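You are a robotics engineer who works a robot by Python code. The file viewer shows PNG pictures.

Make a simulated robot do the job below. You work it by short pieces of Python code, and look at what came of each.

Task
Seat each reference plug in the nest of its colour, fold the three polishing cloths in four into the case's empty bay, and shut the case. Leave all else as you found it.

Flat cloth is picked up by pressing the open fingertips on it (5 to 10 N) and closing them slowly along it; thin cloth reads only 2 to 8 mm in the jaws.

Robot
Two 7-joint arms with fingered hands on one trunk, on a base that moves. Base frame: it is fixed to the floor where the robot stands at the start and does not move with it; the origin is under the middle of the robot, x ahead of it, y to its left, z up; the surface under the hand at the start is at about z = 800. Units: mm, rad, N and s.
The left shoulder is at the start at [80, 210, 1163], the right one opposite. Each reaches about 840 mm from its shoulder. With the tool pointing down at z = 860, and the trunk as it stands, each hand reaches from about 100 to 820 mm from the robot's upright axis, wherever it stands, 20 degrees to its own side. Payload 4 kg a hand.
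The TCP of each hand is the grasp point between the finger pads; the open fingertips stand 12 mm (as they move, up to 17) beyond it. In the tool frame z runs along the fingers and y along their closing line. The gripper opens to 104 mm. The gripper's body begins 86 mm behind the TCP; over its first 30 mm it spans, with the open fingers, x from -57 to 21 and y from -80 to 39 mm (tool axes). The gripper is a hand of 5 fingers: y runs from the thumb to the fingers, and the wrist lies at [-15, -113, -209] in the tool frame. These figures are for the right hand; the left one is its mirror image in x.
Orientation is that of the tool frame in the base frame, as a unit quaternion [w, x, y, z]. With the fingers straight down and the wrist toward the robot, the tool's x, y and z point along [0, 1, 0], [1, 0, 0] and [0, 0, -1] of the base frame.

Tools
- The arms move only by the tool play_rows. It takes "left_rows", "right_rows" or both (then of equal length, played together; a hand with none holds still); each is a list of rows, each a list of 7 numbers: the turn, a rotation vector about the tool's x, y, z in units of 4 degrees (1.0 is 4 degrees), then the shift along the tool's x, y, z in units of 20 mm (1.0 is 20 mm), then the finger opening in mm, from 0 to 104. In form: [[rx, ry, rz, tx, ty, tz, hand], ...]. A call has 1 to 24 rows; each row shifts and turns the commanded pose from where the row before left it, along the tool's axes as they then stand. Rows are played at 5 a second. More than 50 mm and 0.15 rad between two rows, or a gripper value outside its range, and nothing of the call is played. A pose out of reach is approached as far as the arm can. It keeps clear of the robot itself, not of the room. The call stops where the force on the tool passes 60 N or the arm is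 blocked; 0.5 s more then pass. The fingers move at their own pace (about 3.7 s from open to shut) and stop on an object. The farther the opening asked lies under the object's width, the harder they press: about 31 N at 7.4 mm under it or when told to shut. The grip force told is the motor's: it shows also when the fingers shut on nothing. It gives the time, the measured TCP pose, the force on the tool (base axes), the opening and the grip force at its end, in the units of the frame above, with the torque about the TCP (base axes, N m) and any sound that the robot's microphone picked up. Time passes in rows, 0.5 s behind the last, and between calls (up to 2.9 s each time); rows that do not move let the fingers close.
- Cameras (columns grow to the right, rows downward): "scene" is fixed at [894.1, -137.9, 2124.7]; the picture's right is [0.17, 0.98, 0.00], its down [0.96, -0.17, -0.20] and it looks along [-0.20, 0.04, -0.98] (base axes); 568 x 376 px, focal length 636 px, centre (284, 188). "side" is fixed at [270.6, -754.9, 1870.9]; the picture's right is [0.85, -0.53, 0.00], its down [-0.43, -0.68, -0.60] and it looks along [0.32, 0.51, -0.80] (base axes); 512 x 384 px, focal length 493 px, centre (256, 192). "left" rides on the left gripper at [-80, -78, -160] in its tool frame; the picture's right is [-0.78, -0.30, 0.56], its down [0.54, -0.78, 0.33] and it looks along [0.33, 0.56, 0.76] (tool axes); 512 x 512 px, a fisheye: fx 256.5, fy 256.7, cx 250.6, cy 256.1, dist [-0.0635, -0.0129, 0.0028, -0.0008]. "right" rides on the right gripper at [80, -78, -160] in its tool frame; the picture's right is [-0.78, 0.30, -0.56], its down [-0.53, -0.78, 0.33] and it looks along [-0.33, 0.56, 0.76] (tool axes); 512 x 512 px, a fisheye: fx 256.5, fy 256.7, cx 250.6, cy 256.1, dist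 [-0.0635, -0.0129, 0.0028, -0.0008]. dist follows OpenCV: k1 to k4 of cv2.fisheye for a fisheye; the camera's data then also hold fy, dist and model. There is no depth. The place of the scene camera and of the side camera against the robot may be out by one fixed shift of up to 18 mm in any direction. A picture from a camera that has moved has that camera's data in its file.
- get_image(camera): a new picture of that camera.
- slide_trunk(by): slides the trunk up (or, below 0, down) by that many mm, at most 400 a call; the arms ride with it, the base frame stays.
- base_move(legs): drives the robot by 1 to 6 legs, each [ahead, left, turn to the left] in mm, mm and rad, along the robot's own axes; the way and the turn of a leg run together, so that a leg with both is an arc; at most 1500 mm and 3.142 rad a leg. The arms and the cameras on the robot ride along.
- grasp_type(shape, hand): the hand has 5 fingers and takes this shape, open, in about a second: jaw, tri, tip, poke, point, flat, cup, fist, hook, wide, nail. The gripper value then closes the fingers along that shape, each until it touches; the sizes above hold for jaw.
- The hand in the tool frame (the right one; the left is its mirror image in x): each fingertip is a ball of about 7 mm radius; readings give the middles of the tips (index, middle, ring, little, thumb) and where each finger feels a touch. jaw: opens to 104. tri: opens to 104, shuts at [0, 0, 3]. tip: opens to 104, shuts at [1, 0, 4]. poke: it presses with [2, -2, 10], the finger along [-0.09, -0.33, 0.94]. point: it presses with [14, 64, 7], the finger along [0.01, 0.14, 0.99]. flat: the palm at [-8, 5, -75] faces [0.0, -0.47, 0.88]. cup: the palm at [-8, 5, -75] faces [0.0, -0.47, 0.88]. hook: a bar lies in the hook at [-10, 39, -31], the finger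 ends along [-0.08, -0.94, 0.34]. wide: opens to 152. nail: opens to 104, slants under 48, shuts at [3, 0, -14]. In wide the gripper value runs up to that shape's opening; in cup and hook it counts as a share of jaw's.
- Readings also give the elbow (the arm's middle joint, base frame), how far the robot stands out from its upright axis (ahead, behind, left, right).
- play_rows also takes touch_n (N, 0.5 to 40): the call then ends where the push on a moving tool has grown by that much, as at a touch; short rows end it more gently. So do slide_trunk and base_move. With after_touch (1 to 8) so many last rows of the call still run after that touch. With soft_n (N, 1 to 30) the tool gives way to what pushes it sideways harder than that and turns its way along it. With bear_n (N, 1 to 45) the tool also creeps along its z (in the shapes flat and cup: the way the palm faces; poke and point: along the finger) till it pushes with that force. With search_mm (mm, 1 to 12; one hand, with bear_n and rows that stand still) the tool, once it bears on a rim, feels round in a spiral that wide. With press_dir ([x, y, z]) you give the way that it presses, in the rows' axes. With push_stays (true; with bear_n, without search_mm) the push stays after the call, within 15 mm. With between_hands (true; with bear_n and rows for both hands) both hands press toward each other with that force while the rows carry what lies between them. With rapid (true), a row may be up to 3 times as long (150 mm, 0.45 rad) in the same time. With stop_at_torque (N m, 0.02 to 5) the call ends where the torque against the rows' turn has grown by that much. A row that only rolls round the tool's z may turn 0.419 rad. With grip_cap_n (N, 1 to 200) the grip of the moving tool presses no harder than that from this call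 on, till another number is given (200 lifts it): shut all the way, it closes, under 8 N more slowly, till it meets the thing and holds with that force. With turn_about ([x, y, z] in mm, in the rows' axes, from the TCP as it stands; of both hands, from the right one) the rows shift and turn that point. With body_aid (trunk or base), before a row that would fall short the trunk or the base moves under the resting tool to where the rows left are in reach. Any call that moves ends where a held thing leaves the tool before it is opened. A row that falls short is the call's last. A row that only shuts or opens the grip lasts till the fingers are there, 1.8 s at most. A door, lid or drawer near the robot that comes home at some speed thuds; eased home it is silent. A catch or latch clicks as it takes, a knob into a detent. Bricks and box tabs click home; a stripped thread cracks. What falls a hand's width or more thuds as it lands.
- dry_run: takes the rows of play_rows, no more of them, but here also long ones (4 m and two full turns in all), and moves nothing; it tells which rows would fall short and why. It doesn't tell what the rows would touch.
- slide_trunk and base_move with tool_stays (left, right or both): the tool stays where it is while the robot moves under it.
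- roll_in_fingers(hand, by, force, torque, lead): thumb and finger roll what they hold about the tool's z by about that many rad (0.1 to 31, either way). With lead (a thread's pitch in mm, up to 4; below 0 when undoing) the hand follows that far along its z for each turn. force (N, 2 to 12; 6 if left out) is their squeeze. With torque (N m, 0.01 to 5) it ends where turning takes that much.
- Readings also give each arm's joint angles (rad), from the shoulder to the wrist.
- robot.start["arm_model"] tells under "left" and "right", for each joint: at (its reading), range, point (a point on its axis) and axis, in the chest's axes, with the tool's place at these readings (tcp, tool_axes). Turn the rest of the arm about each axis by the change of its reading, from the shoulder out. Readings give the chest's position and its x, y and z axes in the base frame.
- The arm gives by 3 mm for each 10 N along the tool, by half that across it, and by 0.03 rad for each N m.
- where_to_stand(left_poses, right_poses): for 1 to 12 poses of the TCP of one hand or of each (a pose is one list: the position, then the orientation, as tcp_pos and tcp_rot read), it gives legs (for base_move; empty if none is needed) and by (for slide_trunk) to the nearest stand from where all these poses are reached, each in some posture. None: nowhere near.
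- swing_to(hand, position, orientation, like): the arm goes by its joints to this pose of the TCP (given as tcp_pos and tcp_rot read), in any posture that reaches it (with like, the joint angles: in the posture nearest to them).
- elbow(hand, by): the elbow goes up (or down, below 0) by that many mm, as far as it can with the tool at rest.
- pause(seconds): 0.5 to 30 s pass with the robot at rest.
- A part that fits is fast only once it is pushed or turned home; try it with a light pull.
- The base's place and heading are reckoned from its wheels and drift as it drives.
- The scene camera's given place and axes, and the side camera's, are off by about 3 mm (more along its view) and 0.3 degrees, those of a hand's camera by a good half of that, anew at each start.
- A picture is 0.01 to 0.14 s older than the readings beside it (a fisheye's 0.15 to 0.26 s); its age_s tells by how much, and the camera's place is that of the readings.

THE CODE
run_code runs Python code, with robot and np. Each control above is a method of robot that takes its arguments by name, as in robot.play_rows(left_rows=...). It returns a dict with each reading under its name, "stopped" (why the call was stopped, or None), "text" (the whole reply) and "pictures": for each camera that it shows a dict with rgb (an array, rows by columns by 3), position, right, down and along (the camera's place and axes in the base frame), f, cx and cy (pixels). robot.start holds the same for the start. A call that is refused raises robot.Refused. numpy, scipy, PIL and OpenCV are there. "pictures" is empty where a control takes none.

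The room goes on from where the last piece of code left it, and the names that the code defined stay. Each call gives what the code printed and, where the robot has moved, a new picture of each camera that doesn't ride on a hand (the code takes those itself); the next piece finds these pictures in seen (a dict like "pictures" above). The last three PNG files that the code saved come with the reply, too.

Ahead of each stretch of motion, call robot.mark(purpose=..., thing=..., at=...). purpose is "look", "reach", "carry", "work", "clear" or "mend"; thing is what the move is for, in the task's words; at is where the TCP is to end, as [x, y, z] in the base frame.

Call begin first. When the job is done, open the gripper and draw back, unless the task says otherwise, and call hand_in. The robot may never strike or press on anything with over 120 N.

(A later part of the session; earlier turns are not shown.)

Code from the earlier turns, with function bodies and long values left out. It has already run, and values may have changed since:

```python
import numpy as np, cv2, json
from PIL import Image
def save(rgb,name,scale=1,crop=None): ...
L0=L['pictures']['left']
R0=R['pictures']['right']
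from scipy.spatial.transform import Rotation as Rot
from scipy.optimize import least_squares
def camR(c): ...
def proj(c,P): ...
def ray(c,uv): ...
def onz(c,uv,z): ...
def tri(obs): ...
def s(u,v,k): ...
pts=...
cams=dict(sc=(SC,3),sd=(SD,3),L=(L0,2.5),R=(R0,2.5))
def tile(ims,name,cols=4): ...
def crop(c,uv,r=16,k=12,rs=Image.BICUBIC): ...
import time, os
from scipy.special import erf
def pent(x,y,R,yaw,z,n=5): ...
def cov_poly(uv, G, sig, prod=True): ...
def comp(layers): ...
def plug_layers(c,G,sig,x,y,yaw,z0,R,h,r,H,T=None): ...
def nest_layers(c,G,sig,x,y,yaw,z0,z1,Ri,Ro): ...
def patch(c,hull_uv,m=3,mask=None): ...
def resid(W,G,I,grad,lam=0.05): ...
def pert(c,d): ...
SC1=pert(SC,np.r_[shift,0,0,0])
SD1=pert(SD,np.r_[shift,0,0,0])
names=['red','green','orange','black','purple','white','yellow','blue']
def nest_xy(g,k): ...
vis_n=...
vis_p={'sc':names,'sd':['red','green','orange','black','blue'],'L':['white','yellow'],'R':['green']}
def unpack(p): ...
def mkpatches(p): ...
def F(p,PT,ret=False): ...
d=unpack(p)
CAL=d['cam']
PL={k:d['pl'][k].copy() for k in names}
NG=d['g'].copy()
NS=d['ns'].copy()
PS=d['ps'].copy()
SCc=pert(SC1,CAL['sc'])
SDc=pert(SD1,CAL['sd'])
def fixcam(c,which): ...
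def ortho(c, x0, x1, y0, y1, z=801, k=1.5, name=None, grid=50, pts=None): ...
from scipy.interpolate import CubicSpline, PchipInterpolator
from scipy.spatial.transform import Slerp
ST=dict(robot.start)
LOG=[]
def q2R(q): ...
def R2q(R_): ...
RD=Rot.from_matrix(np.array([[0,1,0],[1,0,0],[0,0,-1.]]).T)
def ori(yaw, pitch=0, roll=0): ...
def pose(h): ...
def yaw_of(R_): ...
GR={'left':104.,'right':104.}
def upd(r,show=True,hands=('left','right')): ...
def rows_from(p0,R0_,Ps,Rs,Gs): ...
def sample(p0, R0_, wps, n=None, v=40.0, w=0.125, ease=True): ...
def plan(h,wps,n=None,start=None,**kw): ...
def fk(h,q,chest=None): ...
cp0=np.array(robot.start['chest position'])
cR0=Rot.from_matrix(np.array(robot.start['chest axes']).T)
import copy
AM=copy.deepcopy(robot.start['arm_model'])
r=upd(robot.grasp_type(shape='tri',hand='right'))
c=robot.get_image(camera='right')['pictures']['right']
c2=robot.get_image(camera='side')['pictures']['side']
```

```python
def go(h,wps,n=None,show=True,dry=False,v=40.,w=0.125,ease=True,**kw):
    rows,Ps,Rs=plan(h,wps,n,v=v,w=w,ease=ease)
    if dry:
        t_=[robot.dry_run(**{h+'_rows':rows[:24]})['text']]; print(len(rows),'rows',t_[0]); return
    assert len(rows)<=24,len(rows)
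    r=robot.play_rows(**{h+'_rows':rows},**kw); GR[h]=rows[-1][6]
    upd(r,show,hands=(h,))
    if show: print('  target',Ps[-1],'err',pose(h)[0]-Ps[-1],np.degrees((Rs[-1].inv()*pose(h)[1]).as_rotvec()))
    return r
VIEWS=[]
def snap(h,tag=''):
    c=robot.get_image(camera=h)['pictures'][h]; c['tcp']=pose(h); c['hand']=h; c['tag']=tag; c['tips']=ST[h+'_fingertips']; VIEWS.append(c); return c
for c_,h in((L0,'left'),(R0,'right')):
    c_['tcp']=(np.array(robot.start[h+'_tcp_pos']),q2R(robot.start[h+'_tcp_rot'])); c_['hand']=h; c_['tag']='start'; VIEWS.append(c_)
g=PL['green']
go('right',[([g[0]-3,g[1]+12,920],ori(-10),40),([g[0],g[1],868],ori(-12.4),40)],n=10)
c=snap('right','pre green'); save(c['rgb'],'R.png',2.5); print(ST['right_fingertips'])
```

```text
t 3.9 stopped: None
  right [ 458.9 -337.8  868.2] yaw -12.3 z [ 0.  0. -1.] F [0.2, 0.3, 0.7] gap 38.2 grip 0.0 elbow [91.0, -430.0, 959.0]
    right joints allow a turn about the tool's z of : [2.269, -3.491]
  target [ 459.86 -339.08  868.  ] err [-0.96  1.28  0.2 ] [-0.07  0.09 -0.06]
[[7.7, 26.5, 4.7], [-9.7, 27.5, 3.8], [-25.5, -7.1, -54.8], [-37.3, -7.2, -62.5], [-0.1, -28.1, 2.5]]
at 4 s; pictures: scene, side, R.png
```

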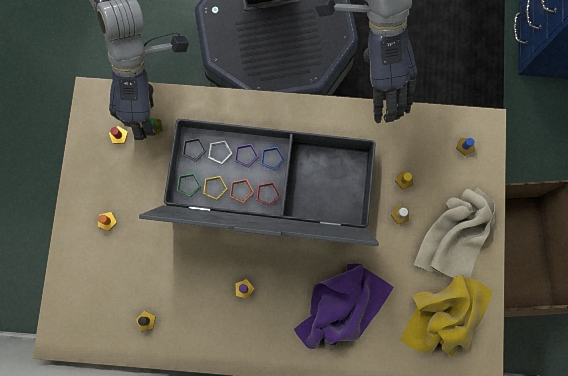

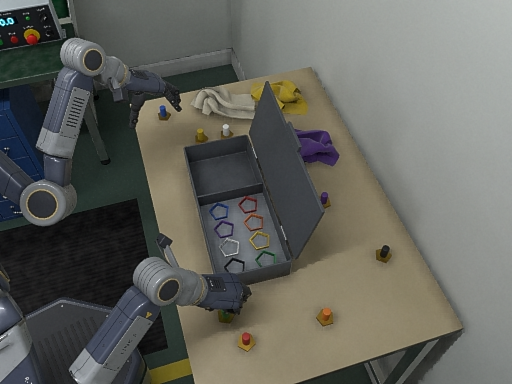

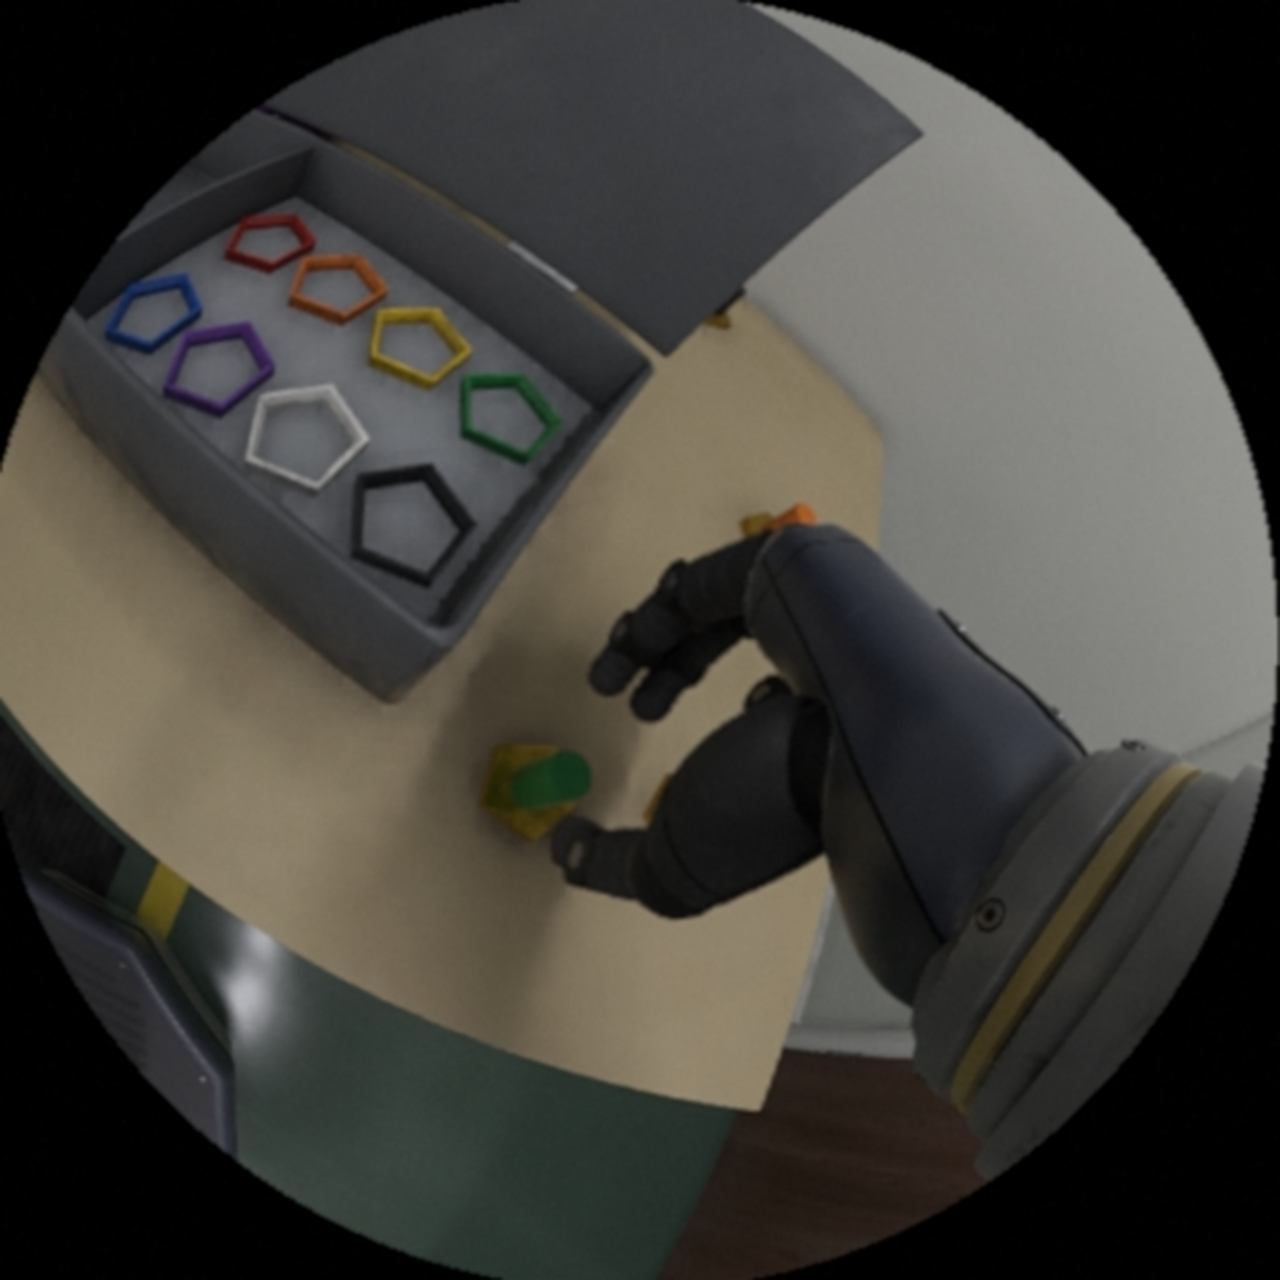

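```python
def handcam(c,he,dv=np.zeros(6)):
    p_,R_=c['tcp']; d_=np.r_[R_.apply(he[:3]),R_.apply(he[3:])]+dv
    return pert(c,d_)
class BA:
    def __init__(s): s.x={}; s.prior={}; s.obs=[]
    def var(s,k,v,sig=None,mu=None):
        s.x[k]=np.array(v,float).ravel()
        if sig is not None: s.prior[k]=(np.array(v if mu is None else mu,float).ravel(),np.array(sig,float)*np.ones(len(s.x[k])))
    def solve(s,free=None,it=6,verbose=False):
        free=list(s.x) if free is None else free
        off={};n=0
        for k in free: off[k]=n;n+=len(s.x[k])
        obs=[o for o in s.obs if any(k in off for k in o['keys'])]
        lam=1e-4
        for i in range(it):
            if i in(0,2):
                for o in obs:
                    if 'prep' in o: o['prep'](o,s.x)
            H=np.zeros((n,n));b=np.zeros(n);cost=0
            for o in obs:
                r0=o['f'](o,s.x);cols=[];ix=[]
                for k in o['keys']:
                    if k not in off: continue
                    for j in range(len(s.x[k])):
                        e=2e-3; s.x[k][j]+=e; cols.append((o['f'](o,s.x)-r0)/e); s.x[k][j]-=e; ix.append(off[k]+j)
                J=np.array(cols);H[np.ix_(ix,ix)]+=J@J.T;b[ix]+=J@r0;cost+=r0@r0
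            for k,(mu,sg) in s.prior.items():
                if k in off:
                    ix=np.arange(len(mu))+off[k];H[ix,ix]+=1/sg**2;b[ix]+=(s.x[k]-mu)/sg**2;cost+=(((s.x[k]-mu)/sg)**2).sum()
            dx=-np.linalg.solve(H+lam*np.eye(n),b)
            for k in free: s.x[k]+=dx[off[k]:off[k]+len(s.x[k])]
            if verbose: print(i,round(cost,1),np.abs(dx).max().round(3))
        C=np.linalg.inv(H+lam*np.eye(n)); s.sd={k:np.sqrt(np.diag(C))[off[k]:off[k]+len(s.x[k])] for k in free}
B=BA()
B.var('g',[*NG[:2],np.degrees(NG[2]),*NG[3:]],[20,20,5,3,3]); B.var('ns',NS,[5,5,2,2]); B.var('ps',PS,[5,2,3,2,5])
for k in names: B.var('p_'+k,[*PL[k][:2],np.degrees(PL[k][2])],[20,20,20])
for h in('left','right'): B.var('he_'+h,np.zeros(6),[1.5]*3+[.17]*3); B.var('sig_'+h,[1.1],.3)
for k in('sc','sd'): B.var('he_'+k,CAL[k],[4]*3+[.3]*3,np.zeros(6)); B.var('sig_'+k,[.4],.1)
B.var('odo0',np.zeros(3),1e-3)
CAMS={'sc':SC1,'sd':SD1}
def odo_apply(c,o):
    # told frame -> world frame of the start (dx,dy,dyaw about the case)
    c=dict(c);Rm=Rot.from_euler('z',o[2],degrees=True); c0=np.array([600,-100,0.])
    c['position']=Rm.apply(np.array(c['position'])-c0)+c0+[o[0],o[1],0]
    for k in('right','down','along'): c[k]=Rm.apply(c[k])
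    return c
def getcam(v,x):
    c=CAMS[v]
    if 'hand' not in c: return pert(c,x['he_'+v[:2]])
    return odo_apply(handcam(c,x['he_'+c['hand']],x['dv_'+v]),x[c['odo']])
def camkeys(v):
    c=CAMS[v]
    return ['he_'+v[:2],'sig_'+v[:2]] if 'hand' not in c else ['he_'+c['hand'],'sig_'+c['hand'],'dv_'+v,c['odo']]
ODO='odo0'
def addview(v,c):
    c['odo']=ODO; CAMS[v]=c; B.var('dv_'+v,np.zeros(6),[.5]*3+[.07]*3)
def gvec(x): g=x['g'].copy(); g[2]=np.radians(g[2]); return g
def finmask(c):
    return c.get('mask')
def add_nest(v,k,m=None):
    def prep(o,x):
        c=getcam(v,x); g=gvec(x); X,Y=nest_xy(g,k); ns=x['ns']
        o['G'],o['I']=patch(c,proj(c,np.vstack([pent(X,Y,ns[3],g[2],z) for z in ns[:2]])),m or (3 if 'hand' in c else 1.8),c.get('mask'))
        o['s']=1; o['s']=np.sqrt(np.mean(f(o,x)**2))*(8 if 'hand' in c else 7)
    def f(o,x):
        c=getcam(v,x); g=gvec(x); X,Y=nest_xy(g,k)
        return resid(nest_layers(c,o['G'],x[camkeys(v)[1]][0],X,Y,g[2],*x['ns']),o['G'],o['I'],[0,1,3],.3).ravel()/o['s']
    B.obs.append(dict(keys=camkeys(v)+['g','ns'],prep=prep,f=f,v=v,k='n_'+k))
def add_plug(v,k):
    def prep(o,x):
        c=getcam(v,x); X,Y,a=x['p_'+k]; z0,Rr,hh,r_,H=x['ps']
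        o['G'],o['I']=patch(c,proj(c,np.vstack([pent(X,Y,Rr,np.radians(a),z0),pent(X,Y,r_,0,z0+H,12)])),4 if 'hand' in c else 3,c.get('mask'))
        o['s']=1; o['s']=np.sqrt(np.mean(f(o,x)**2))*(8 if 'hand' in c else 7)
    def f(o,x):
        c=getcam(v,x); X,Y,a=x['p_'+k]
        return resid(plug_layers(c,o['G'],x[camkeys(v)[1]][0],X,Y,np.radians(a),*x['ps']),o['G'],o['I'],[0,1,2,3],.3).ravel()/o['s']
    B.obs.append(dict(keys=camkeys(v)+['p_'+k,'ps'],prep=prep,f=f,v=v,k='p_'+k))
def tipmask(c,rad=11):
    M=np.ones((512,512),np.uint8); p_,R_=c['tcp']
    for i in(0,1,4):
        t_=np.array(c['tips'][i]); 
        for e in np.linspace(0,1,6):
            q=t_+e*np.array([0,-14 if i==4 else 8,-25]); P_=R_.apply(q)+p_
            uv=proj(c,P_)[0]; cv2.circle(M,(int(round(uv[0])),int(round(uv[1]))),int(round(rad*256/np.linalg.norm(P_-c['position']))),0,-1)
    c['mask']=M>0
def add_tip(v,i):
    # ball silhouette of a fingertip, outer half only
    c0=CAMS[v]; p_,R_=c0['tcp']; P_=R_.apply(c0['tips'][i])+p_
    def prep(o,x):
        c=handcam(c0,x['he_'+c0['hand']]); uv=proj(c,P_)[0]; d_=proj(c,P_+R_.apply([0,-3,8]))[0]-uv; d_/=np.linalg.norm(d_)
        U,V=np.meshgrid(np.arange(512),np.arange(512)); G=np.stack([U.ravel(),V.ravel()],1).astype(float); q=G-uv; rr=np.linalg.norm(q,axis=1)
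        G=G[(rr<14)&(rr>4)&(q@d_>-1)]; o['G']=G;o['I']=c0['rgb'][G[:,1].astype(int),G[:,0].astype(int)].astype(float)
        o['s']=1;o['s']=np.sqrt(np.mean(f(o,x)**2))*12
    def f(o,x):
        c=handcam(c0,x['he_'+c0['hand']]); w=P_-c['position']; D=np.linalg.norm(w)
        ang=np.arccos(np.clip(ray(c,o['G'])@w/D,-1,1)); a=0.5*(1+erf((np.arcsin(x['rt'][0]/D)-ang)*256/(1.1*1.414)))
        return resid([1-a,a],o['G'],o['I'],[0],.3).ravel()/o['s']
    B.obs.append(dict(keys=['he_'+c0['hand'],'rt'],prep=prep,f=f,v=v,k='tip%d'%i))
B.var('rt',[6.5],.7)
addview('L0',L0); addview('R0',R0); addview('R1',VIEWS[-1]); tipmask(CAMS['R1'])
for v,vv in (('sc','sc'),('sd','sd'),('L0','L'),('R0','R')):
    for k in vis_n[vv]: add_nest(v,k)
    for k in vis_p[vv]: add_plug(v,k)
for k in names: add_nest('R1',k)
add_plug('R1','green'); add_tip('R1',0); add_tip('R1',1)
t=time.time(); B.solve(it=8,verbose=True); print(time.time()-t)
for k in B.x: print(k,B.x[k],B.sd[k])
def overlay(v,name,box=None,k=5,plugs=names,extra=[]):
    c=getcam(v,B.x); x=B.x; g=gvec(x); im=cv2.resize(c['rgb'],None,fx=k,fy=k,interpolation=cv2.INTER_CUBIC)
    im=(255*(im/255.)**.75).astype(np.uint8)
    pl=lambda P,col:cv2.polylines(im,[np.round((proj(c,P)+.5)*k-.5).astype(np.int32)],True,col,1,cv2.LINE_AA)
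    for n_ in names:
        X,Y=nest_xy(g,n_); pl(pent(X,Y,x['ns'][2],g[2],x['ns'][1]),(0,255,255)); pl(pent(X,Y,x['ns'][3],g[2],x['ns'][1]),(0,255,255))
    for n_ in plugs:
        X,Y,a=x['p_'+n_]; z0,Rr,hh,r_,H=x['ps']
        pl(pent(X,Y,Rr,np.radians(a),z0),(255,0,255)); pl(pent(X,Y,Rr,np.radians(a),z0+hh),(255,0,0)); pl(pent(X,Y,r_,0,z0+H,20),(255,0,0))
    for P_ in extra: pl(P_,(255,255,0))
    im=Image.fromarray(im)
    if box: im=im.crop([b*k for b in box])
    im.save(name)
overlay('R1','ov.png',(30,70,290,350),plugs=['green'])
```

```text
0 2020.0 1.475
1 1500.2 1.505
2 2019.5 1.12
3 1880.7 0.803
4 1872.2 0.749
5 1871.2 0.396
6 1871.0 0.344
7 1871.2 0.201
6.501091480255127
g [ 591.08 -192.86   73.25   54.73   75.91] [0.93 0.76 0.11 0.14 0.2 ]
ns [829.54 836.44  22.78  26.35] [1.22 1.2  0.1  0.11]
ps [803.67  20.72   5.23   8.23  36.45] [1.32 0.13 0.52 0.07 0.48]
p_red [ 465.63 -416.56   30.14] [0.88 0.95 0.98]
p_green [ 458.51 -339.62   50.86] [0.83 0.86 0.71]
p_orange [ 644.78 -462.89    2.9 ] [1.08 1.04 1.04]
p_black [ 860.15 -409.88   35.31] [1.41 1.13 1.36]
p_purple [ 832.15 -205.3    11.33] [1.34 0.98 2.06]
p_white [737.73 139.54  42.18] [1.34 1.13 1.59]
p_yellow [667.63 163.78  47.22] [1.27 1.14 1.28]
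p_blue [617.78 306.87  54.91] [1.39 1.4  1.53]
he_left [ 0.68 -0.04  1.78  0.04  0.01 -0.04] [1.09 1.07 1.02 0.13 0.12 0.12]
sig_left [1.22] [0.06]
he_right [-2.03 -0.06 -2.45 -0.   -0.14  0.09] [0.71 0.79 0.94 0.1  0.09 0.11]
sig_right [1.16] [0.05]
he_sc [ 4.64  0.06 -1.46 -0.05 -0.01 -0.05] [1.78 1.86 2.43 0.07 0.05 0.1 ]
sig_sc [0.41] [0.03]
he_sd [-1.09  3.38 -1.12 -0.16 -0.15  0.1 ] [1.98 1.81 2.21 0.06 0.1  0.1 ]
sig_sd [0.36] [0.03]
odo0 [-0. -0.  0.] [0. 0. 0.]
rt [6.63] [0.48]
dv_L0 [-0.    0.08 -0.2   0.    0.01  0.01] [0.49 0.49 0.48 0.07 0.07 0.07]
dv_R0 [-0.45  0.14  0.24  0.03  0.02 -0.01] [0.43 0.43 0.43 0.06 0.06 0.06]
dv_R1 [ 0.44 -0.25 -0.03 -0.04 -0.02  0.  ] [0.42 0.42 0.43 0.06 0.06 0.06]
at 4 s; pictures: ov.png
```

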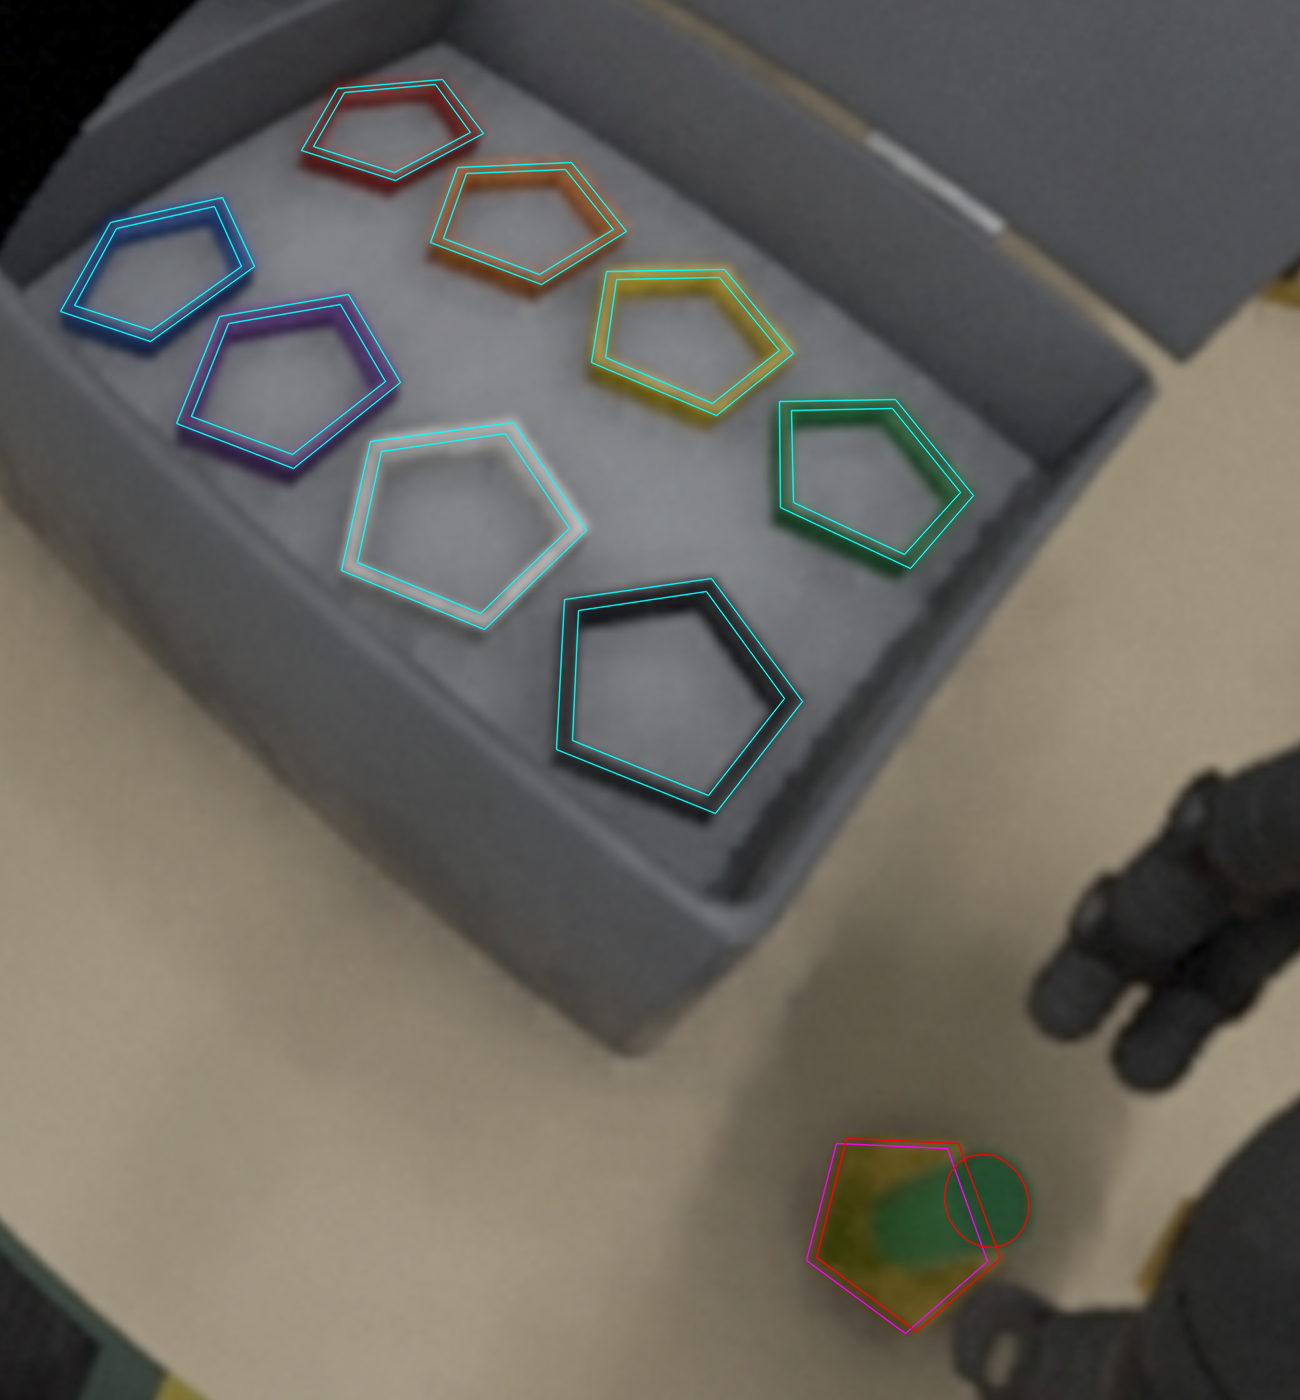

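```python
def still(g,n=1): return [[0,0,0,0,0,0,float(g)]]*n
def grasp_plug(h,k,yaw,z=834.,cap=20,offs=(0,0)):
    X,Y,_=B.x['p_'+k]; R_=ori(yaw); sx=1 if h=='right' else -1
    tgt=w2t(np.array([X,Y,z]))-R_.apply([-1*sx+offs[0],offs[1],0])
    rows,Ps,Rs=plan(h,[(tgt,R_,GR[h])],n=4)
    rows+=still(GR[h])+still(0,2)
    r=robot.play_rows(**{h+'_rows':rows},grip_cap_n=cap); GR[h]=0; upd(r,hands=(h,)); print(' tgt',tgt,'tips',ST[h+'_fingertips'])
def w2t(P):
    o=B.x[ODO]; c0=np.array([600,-100,0.]); return Rot.from_euler('z',-o[2],degrees=True).apply(np.array(P,float)-c0-[o[0],o[1],0])+c0
def t2w(P):
    o=B.x[ODO]; c0=np.array([600,-100,0.]); return Rot.from_euler('z',o[2],degrees=True).apply(np.array(P,float)-c0)+c0+[o[0],o[1],0]
grasp_plug('right','green',-12.4)
c=snap('right','grasp green'); save(c['rgb'],'R.png',6,(170,230,330,380))
```

```text
t 7.0 stopped: None
  right [ 458.7 -338.6  834.1] yaw -12.3 z [ 0.  0. -1.] F [-0.1, 0.7, 2.0] gap 8.6 grip 13.8 elbow [76.0, -415.0, 944.0]
    left_mean force : [-0.63, 0.78, 0.72]
    right_mean force : [0.25, 0.4, 1.99]
    right_touch : [[4.8, 6.3, 4.1], [-6.9, 8.3, 4.2], None, None, [-0.4, -8.2, 3.4]]
    right joints allow a turn about the tool's z of : [1.047, -3.491]
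 tgt [ 458.73 -338.64  834.  ] tips [[8.6, 9.1, 4.3], [-8.2, 13.3, 4.2], [-24.3, -6.7, -61.1], [-35.8, -7.8, -67.6], [-0.5, -12.1, 3.0]]
at 7 s; pictures: scene, side, R.png
```

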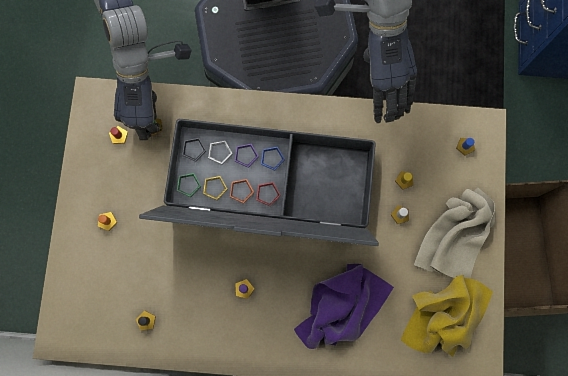

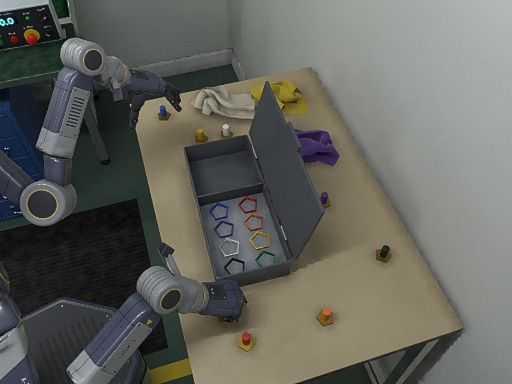

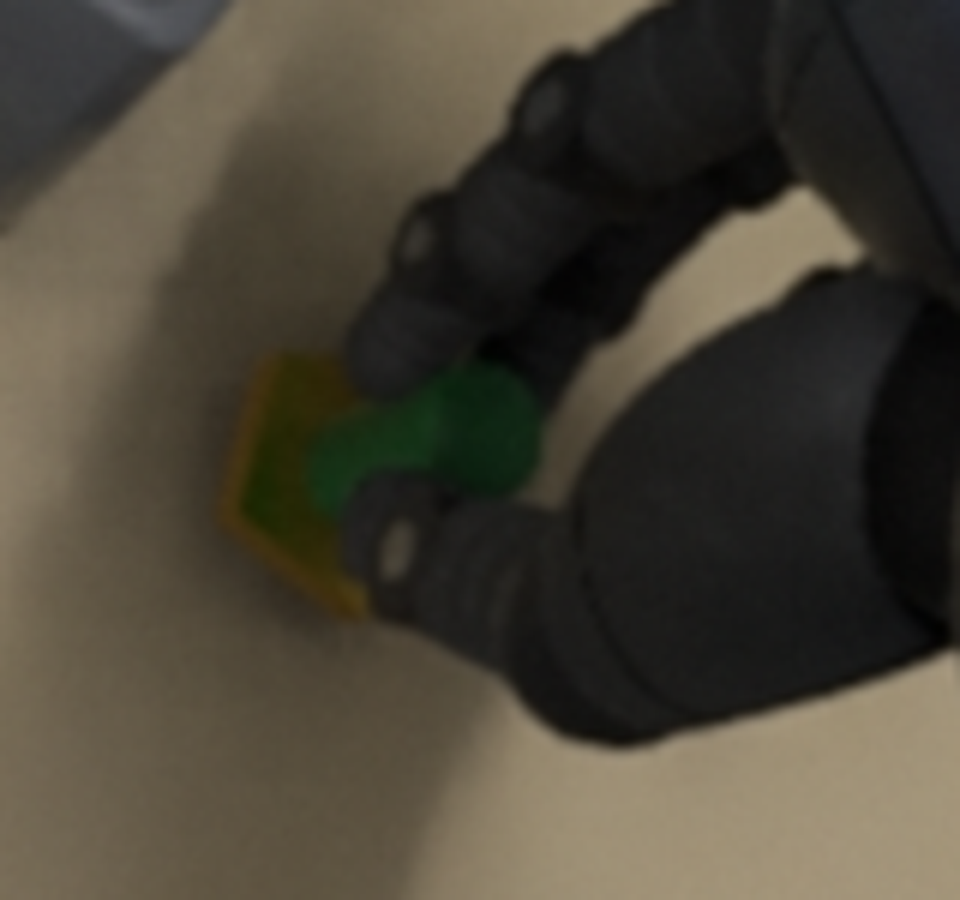

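```python
def inhand0(h,k):
    X,Y,a=B.x['p_'+k]; p_,R_=pose(h); P_=w2t([X,Y,B.x['ps'][0]])
    return R_.inv().apply(P_-p_), R_.inv()*Rot.from_euler('z',a-B.x[ODO][2],degrees=True)
def place_pose(h,k,ih,zb,yaw_near):
    # tcp pose that puts the plug's bottom centre over the nest at height zb
    g=gvec(B.x); X,Y=nest_xy(g,k); best=None
    for j in range(5):
        Rp=Rot.from_euler('z',np.degrees(g[2])-B.x[ODO][2]+72*j,degrees=True); R_=Rp*ih[1].inv()
        e=abs((yaw_of(R_)-yaw_near+180)%360-180)
        if best is None or e<best[0]: best=(e,R_)
    R_=best[1]; return w2t([X,Y,zb])-R_.apply(ih[0]),R_
IH=inhand0('right','green'); print(IH[0])
P_,R_=place_pose('right','green',IH,845,10); print(P_,yaw_of(R_))
p0_=pose('right')[0]
robot.mark(purpose='carry',thing='green reference plug',at=[float(P_[0]),float(P_[1]),860])
wps=[(p0_+[0,0,50],None),(p0_+[22,9,92],ori(-5)),(P_+[-25,-8,55],ori(8)),(P_+[0,0,25],R_),(P_,R_)]
go('right',wps,v=30)
c=snap('right','hover green'); save(c['rgb'],'R.png',4,(100,150,380,420)); print(ST['right_fingertips'])
```

```text
[-1.08 -0.01 30.43]
[ 603.55 -281.4   875.43] 10.041233647368516
t 9.8 stopped: None
  right [ 604.5 -281.4  875.2] yaw 9.7 z [-0. -0. -1.] F [0.5, 0.4, 0.9] gap 7.9 grip 19.6 elbow [228.0, -424.0, 1012.0]
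    right_touch : [[4.4, 5.9, 4.3], [-7.1, 9.3, 4.1], None, None, [-1.8, -6.4, 2.7]]
    right joints allow a turn about the tool's z of : [2.443, -1.571]
  target [ 603.55 -281.4   875.43] err [ 0.95 -0.   -0.23] [ 0.25 -0.24  0.39]
[[8.6, 8.4, 4.0], [-9.1, 13.2, 4.7], [-25.6, -4.7, -66.5], [-36.9, -4.8, -70.3], [-0.5, -12.1, 3.0]]
at 10 s; pictures: scene, side, R.png
```

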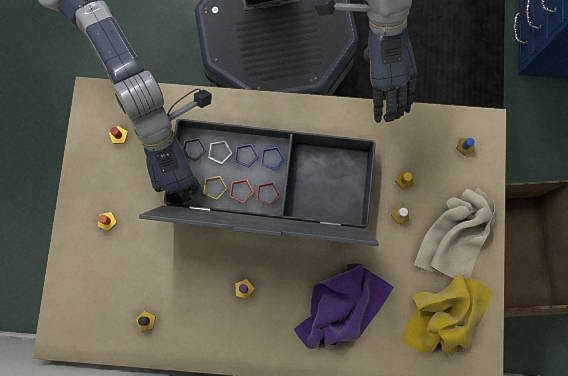

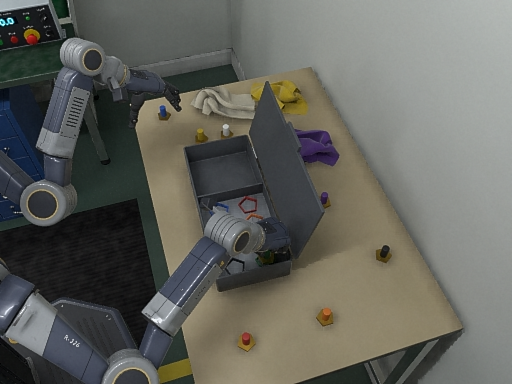

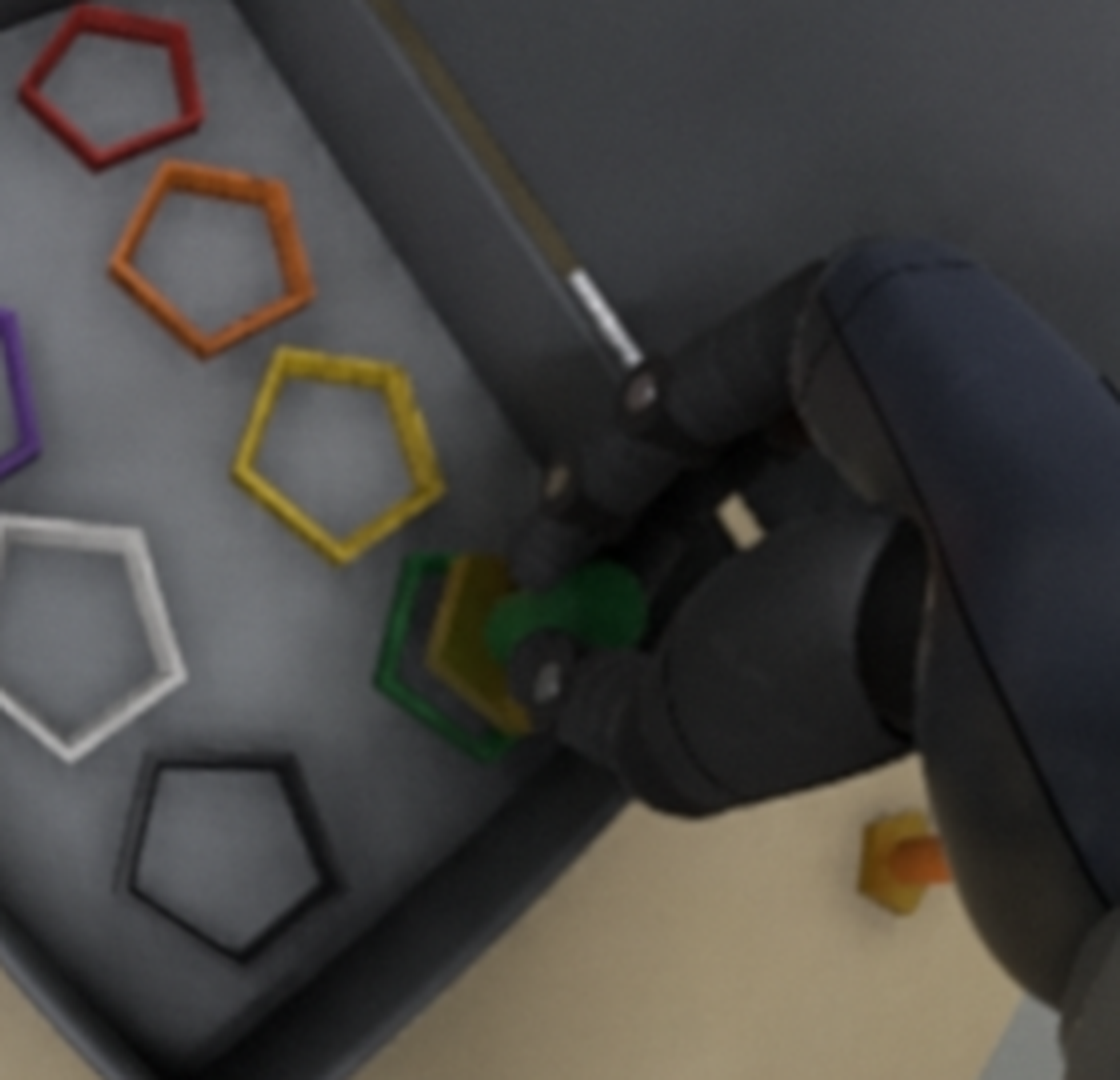

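```python
def holdmask(c,rad=8.3):
    M=np.ones((512,512),np.uint8); p_,R_=c['tcp']; cc=handcam(c,B.x['he_'+c['hand']])
    for i in(0,4):
        t_=np.array(c['tips'][i])
        for e in np.linspace(0,1,8):
            q=t_+e*np.array([0,-22 if i==4 else 16,-25 if i==4 else -22]); P_=R_.apply(q)+p_
            uv=proj(cc,P_)[0]; cv2.circle(M,(int(round(uv[0])),int(round(uv[1]))),int(round((rad+(1.2 if i==4 else 0)+2*e)*256/np.linalg.norm(P_-cc['position']))),0,-1)
    return M>0
def fit_inhand(v,k,ih,name='ov.png',withnest=True,sig=(1.5,1.5,.7,2,2,8)):
    c0=CAMS[v]; h=c0['hand']; cc=handcam(c0,B.x['he_'+h]); p_,R_=c0['tcp']; z0,Rr,hh,r_,H=B.x['ps']; M=holdmask(c0)
    piv=np.array([0,0,ih[0][2]-4])
    def mk(d):
        dR=Rot.from_rotvec(np.radians(d[3:])); pc=ih[0]+ih[1].apply(piv)
        return pc+d[:3]-(dR*ih[1]).apply(piv), dR*ih[1]
    def T(d):
        a,b=mk(d); return lambda P:R_.apply(b.apply(P)+a)+p_
    d=np.zeros(6)
    for it in range(3):
        G,I=patch(cc,proj(cc,T(d)(np.vstack([pent(0,0,Rr,0,0),pent(0,0,r_,0,H,12)]))),4,M)
        cw=getcam(v,B.x); g=gvec(B.x); X,Y=nest_xy(g,k); sg=B.x['sig_'+h][0]
        BG=nest_layers(cw,G,sg,X,Y,g[2],*B.x['ns']) if withnest else [np.ones(len(G))]
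        ctr=proj(cc,T(d)(np.array([[0,0,H*.55]])))[0]; ax=proj(cc,T(d)(np.array([[0,0,H]])))[0]-ctr; up=((G-ctr)@ax>0)*1.
        BG=[b*(1-up) for b in BG]+[up]
        def f(d):
            W=plug_layers(cc,G,sg,0,0,0,0,Rr,hh,r_,H,T(d)); W=W[1:]+[W[0]*b for b in BG]
            return resid(W,G,I,[1,2,4,len(W)-1],.3).ravel()
        s_=np.sqrt(np.mean(f(d)**2))*5
        r=least_squares(lambda d:np.r_[f(d)/s_,d/np.array(sig)],d); d=r.x
    a,b=mk(d); print('inhand d',d,'sd',np.sqrt(np.diag(np.linalg.inv(r.jac.T@r.jac))),'pos',a,'axis',b.apply([0,0,1]))
    # overlay
    kk=12; im=cv2.resize(c0['rgb'],None,fx=kk,fy=kk,interpolation=cv2.INTER_CUBIC); im=(255*np.clip(im/150.,0,1)**.7).astype(np.uint8)
    pl=lambda cam,P,col:cv2.polylines(im,[np.round((proj(cam,P)+.5)*kk-.5).astype(np.int32)],True,col,1,cv2.LINE_AA)
    for P in(pent(0,0,Rr,0,0),pent(0,0,Rr,0,hh),pent(0,0,r_,0,hh,20),pent(0,0,r_,0,H,20)): pl(cc,T(d)(P),(255,0,0))
    ns=B.x['ns']
    for q in(2,3): pl(cw,pent(X,Y,ns[q],g[2],ns[1]),(0,255,255))
    im[cv2.resize(M.astype(np.uint8),None,fx=kk,fy=kk,interpolation=0)==0,2]+=40
    u,v_=proj(cc,T(d)(np.array([[0,0,10]])))[0]
    Image.fromarray(im).crop([int(x*kk) for x in(u-45,v_-35,u+45,v_+35)]).save(name)
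    return a,b
c=VIEWS[-1]; addview('R2',c)
for k in ['red','orange','yellow','white','black','purple']: add_nest('R2',k)
B.solve(it=6)
for k in ['g','ns','ps','he_right','dv_R2','p_green']: print(k,B.x[k],B.sd[k])
IH0=IH; IH=fit_inhand('R2','green',IH0)
def report(v,k,ih):
    c0=CAMS[v]; p_,R_=c0['tcp']; dv=B.x['dv_'+v]; cp=np.array(c0['position'])
    Pb=R_.apply(ih[0])+p_; Pb=t2w(Rot.from_rotvec(np.radians(dv[3:])).apply(Pb-cp)+cp+dv[:3])
    Rp=R_*ih[1]; g=gvec(B.x); X,Y=nest_xy(g,k); ex=Rp.apply([1,0,0])
    dy=(np.degrees(np.arctan2(ex[1],ex[0]))+B.x[ODO][2]-np.degrees(g[2])+36)%72-36
    print('plug bottom - nest',Pb-[X,Y,B.x['ns'][0]],'dyaw %.1f'%dy,'axis',Rp.apply([0,0,1]))
    return Pb-[X,Y,B.x['ns'][0]],dy
report('R2','green',IH)
```

```text
g [ 591.53 -192.95   73.26   54.88   76.06] [0.79 0.56 0.1  0.13 0.19]
ns [827.92 834.63  22.65  26.5 ] [1.14 1.12 0.08 0.09]
ps [801.76  20.76   5.25   8.25  36.6 ] [1.24 0.12 0.51 0.07 0.46]
he_right [-1.71  0.05 -3.04  0.15 -0.19  0.13] [0.58 0.67 0.88 0.09 0.08 0.1 ]
dv_R2 [-0.51  0.27  1.24  0.04 -0.   -0.03] [0.38 0.38 0.37 0.06 0.06 0.06]
p_green [ 458.53 -340.27   50.97] [0.71 0.71 0.71]
inhand d [-1.55  0.68 -0.68  1.34  2.59  1.46] sd [0.35 0.33 0.63 0.7  0.76 0.65] pos [-1.43  0.08 29.71] axis [-0.04  0.02 -1.  ]
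plug bottom - nest [-0.03  0.21 18.77] dyaw -1.9 axis [ 0.03 -0.04  1.  ]
at 10 s; pictures: ov.png
```

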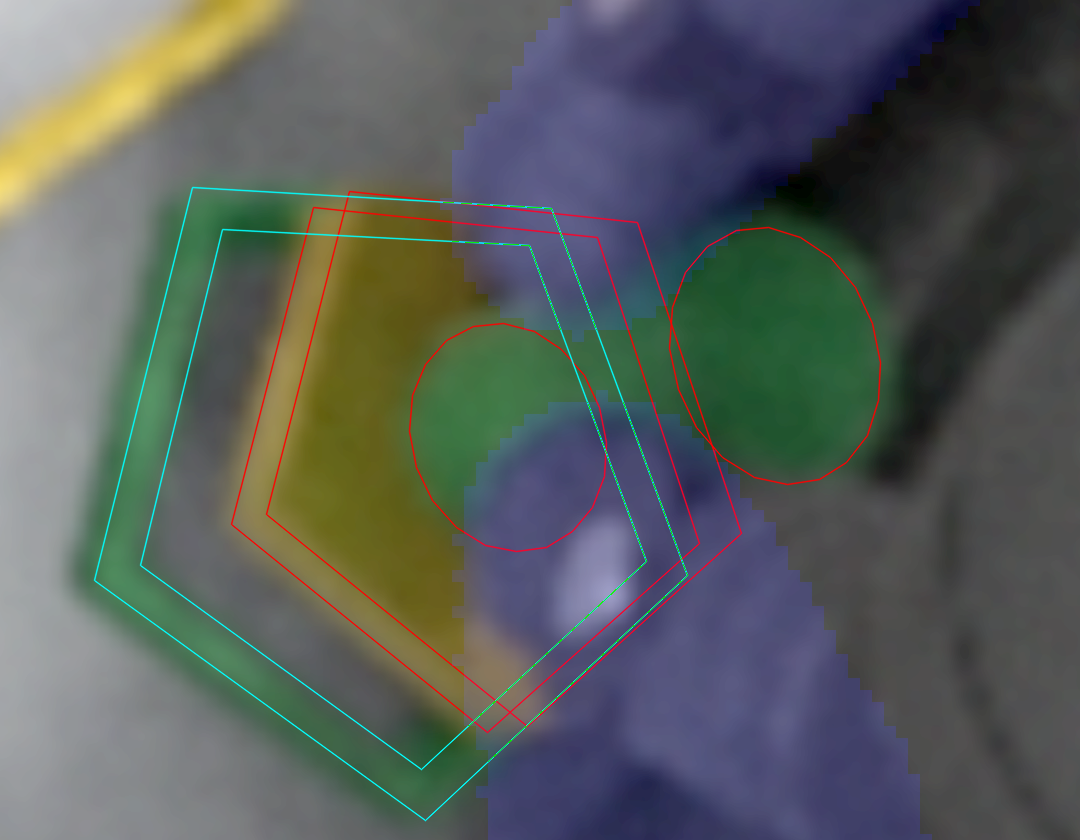

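```python
def ihT(x,v,key):
    c0=CAMS[v]; p_,R_=c0['tcp']; d=x[key]
    b=Rot.from_rotvec(np.radians([d[4],d[5],0]))*Rot.from_euler('z',d[3],degrees=True)*Rot.from_euler('x',180,degrees=True)
    return d[:3].copy(),b
def add_held(v,k,ih,withnest=True,sig=(1.5,1.5,.7,8,1,1)):
    c0=CAMS[v]; h=c0['hand']; p_,R_=c0['tcp']; key='ih_'+v; M=holdmask(c0)
    ex=ih[1].apply([1,0,0]); B.var(key,[*ih[0],np.degrees(np.arctan2(ex[1],ex[0])),0,0],sig)
    def TT(x):
        a,b=ihT(x,v,key); return lambda P:R_.apply(b.apply(P)+a)+p_
    def prep(o,x):
        cc=handcam(c0,x['he_'+h]); z0,Rr,hh,r_,H=x['ps']; T=TT(x)
        G,I=patch(cc,proj(cc,T(np.vstack([pent(0,0,Rr,0,0),pent(0,0,r_,0,H,12)]))),4,M); o['G'],o['I']=G,I
        cw=getcam(v,x); g=gvec(x); X,Y=nest_xy(g,k)
        BG=nest_layers(cw,G,x['sig_'+h][0],X,Y,g[2],*x['ns']) if withnest else [np.ones(len(G))]
        ctr=proj(cc,T(np.array([[0,0,H*.55]])))[0]; ax=proj(cc,T(np.array([[0,0,H]])))[0]-ctr; up=((G-ctr)@ax>0)*1.
        o['BG']=[b*(1-up) for b in BG]+[up]; o['s']=1; o['s']=np.sqrt(np.mean(f(o,x)**2))*6
    def f(o,x):
        cc=handcam(c0,x['he_'+h]); z0,Rr,hh,r_,H=x['ps']
        W=plug_layers(cc,o['G'],x['sig_'+h][0],0,0,0,0,Rr,hh,r_,H,TT(x)); W=W[1:]+[W[0]*b for b in o['BG']]
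        return resid(W,o['G'],o['I'],[1,2,4,len(W)-1],.3).ravel()/o['s']
    B.obs.append(dict(keys=['he_'+h,'ps',key],prep=prep,f=f,v=v,k='held'))
def show_held(v,k,name='ov.png'):
    c0=CAMS[v]; h=c0['hand']; cc=handcam(c0,B.x['he_'+h]); p_,R_=c0['tcp']; z0,Rr,hh,r_,H=B.x['ps']; a,b=ihT(B.x,v,'ih_'+v)
    T=lambda P:R_.apply(b.apply(P)+a)+p_; cw=getcam(v,B.x); g=gvec(B.x); X,Y=nest_xy(g,k)
    kk=10; im=cv2.resize(c0['rgb'],None,fx=kk,fy=kk,interpolation=cv2.INTER_CUBIC); im=(255*np.clip(im/170.,0,1)**.7).astype(np.uint8)
    pl=lambda cam,P,col:cv2.polylines(im,[np.round((proj(cam,P)+.5)*kk-.5).astype(np.int32)],True,col,1,cv2.LINE_AA)
    for P in(pent(0,0,Rr,0,0),pent(0,0,Rr,0,hh),pent(0,0,r_,0,hh,20),pent(0,0,r_,0,H,20)): pl(cc,T(P),(255,0,0))
    ns=B.x['ns']
    for q in(2,3): pl(cw,pent(X,Y,ns[q],g[2],ns[1]),(0,255,255))
    u,v_=proj(cc,T(np.array([[0,0,10]])))[0]
    Image.fromarray(im).crop([int(x*kk) for x in(u-45,v_-35,u+45,v_+35)]).save(name)
add_held('R2','green',(np.array([-2.5,1.2,32.3]),IH0[1]),sig=(1,1,1.5,8,.7,.7))
add_tip('R2',0)
B.solve(it=6)
for k in ['g','ns','ps','he_right','dv_R2','ih_R2']: print(k,B.x[k],B.sd[k])
IH=ihT(B.x,'R2','ih_R2'); report('R2','green',IH); show_held('R2','green')
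```

```text
g [ 591.93 -193.17   73.28   54.94   76.13] [0.71 0.53 0.1  0.12 0.18]
ns [827.1  833.73  22.63  26.52] [1.04 1.02 0.08 0.09]
ps [800.54  20.75   5.61   8.26  37.08] [1.12 0.11 0.44 0.06 0.42]
he_right [-1.99  0.38 -2.46  0.17 -0.19  0.12] [0.53 0.6  0.8  0.09 0.08 0.1 ]
dv_R2 [-0.54  0.28  1.28  0.04 -0.   -0.03] [0.38 0.38 0.37 0.06 0.06 0.06]
ih_R2 [-2.24  0.84 31.13 28.21  0.13  0.59] [0.48 0.56 1.08 0.74 0.56 0.59]
plug bottom - nest [ 0.38 -0.16 18.21] dyaw -1.8 axis [ 0.01 -0.01  1.  ]
at 10 s; pictures: ov.png
```

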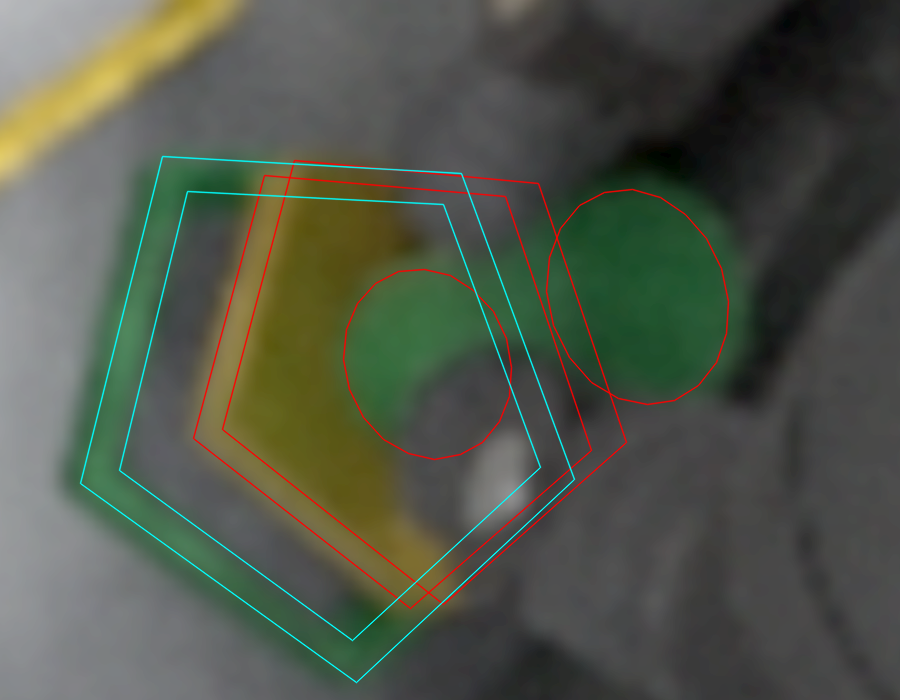

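```python
def lower(h,dx,dyaw,z,touch=6,step=3.0):
    p_,R_=pose(h); R2=Rot.from_euler('z',dyaw,degrees=True)*R_
    a=p_+[dx[0],dx[1],-4]; n=int(np.ceil((a[2]-z)/step))
    Ps=[a]+[np.array([a[0],a[1],zz]) for zz in np.linspace(a[2],z,n+1)[1:]]
    rows=rows_from(p_,R_,Ps,[R2]*len(Ps),[GR[h]]*len(Ps))
    return upd(robot.play_rows(**{h+'_rows':rows},touch_n=touch),hands=(h,))
lower('right',(-0.9,0.6),1.8,856)
c=snap('right','seat green'); save(c['rgb'],'R.png',7,(160,230,320,370))
```

```text
t 11.9 stopped: stopped in row 7 (right hand): the force on the tool changed by as much as was asked; the commanded pose now lies on the row's line, as far along as the tool got
  right [ 603.3 -281.1  861.5] yaw 11.4 z [ 0. -0. -1.] F [-0.4, -0.7, 1.3] gap 7.9 grip 20.5 elbow [222.0, -422.0, 1004.0]
    right_touch : [[4.6, 5.2, 3.4], [-7.9, 9.4, 4.4], None, None, [-1.7, -7.3, 3.1]]
    right joints allow a turn about the tool's z of : [2.443, -1.571]
    stopped in row 7 (right hand) : the force on the tool changed by as much as was asked; the commanded pose now lies on the row's line, as far along as the tool got
at 12 s; pictures: scene, side, R.png
```

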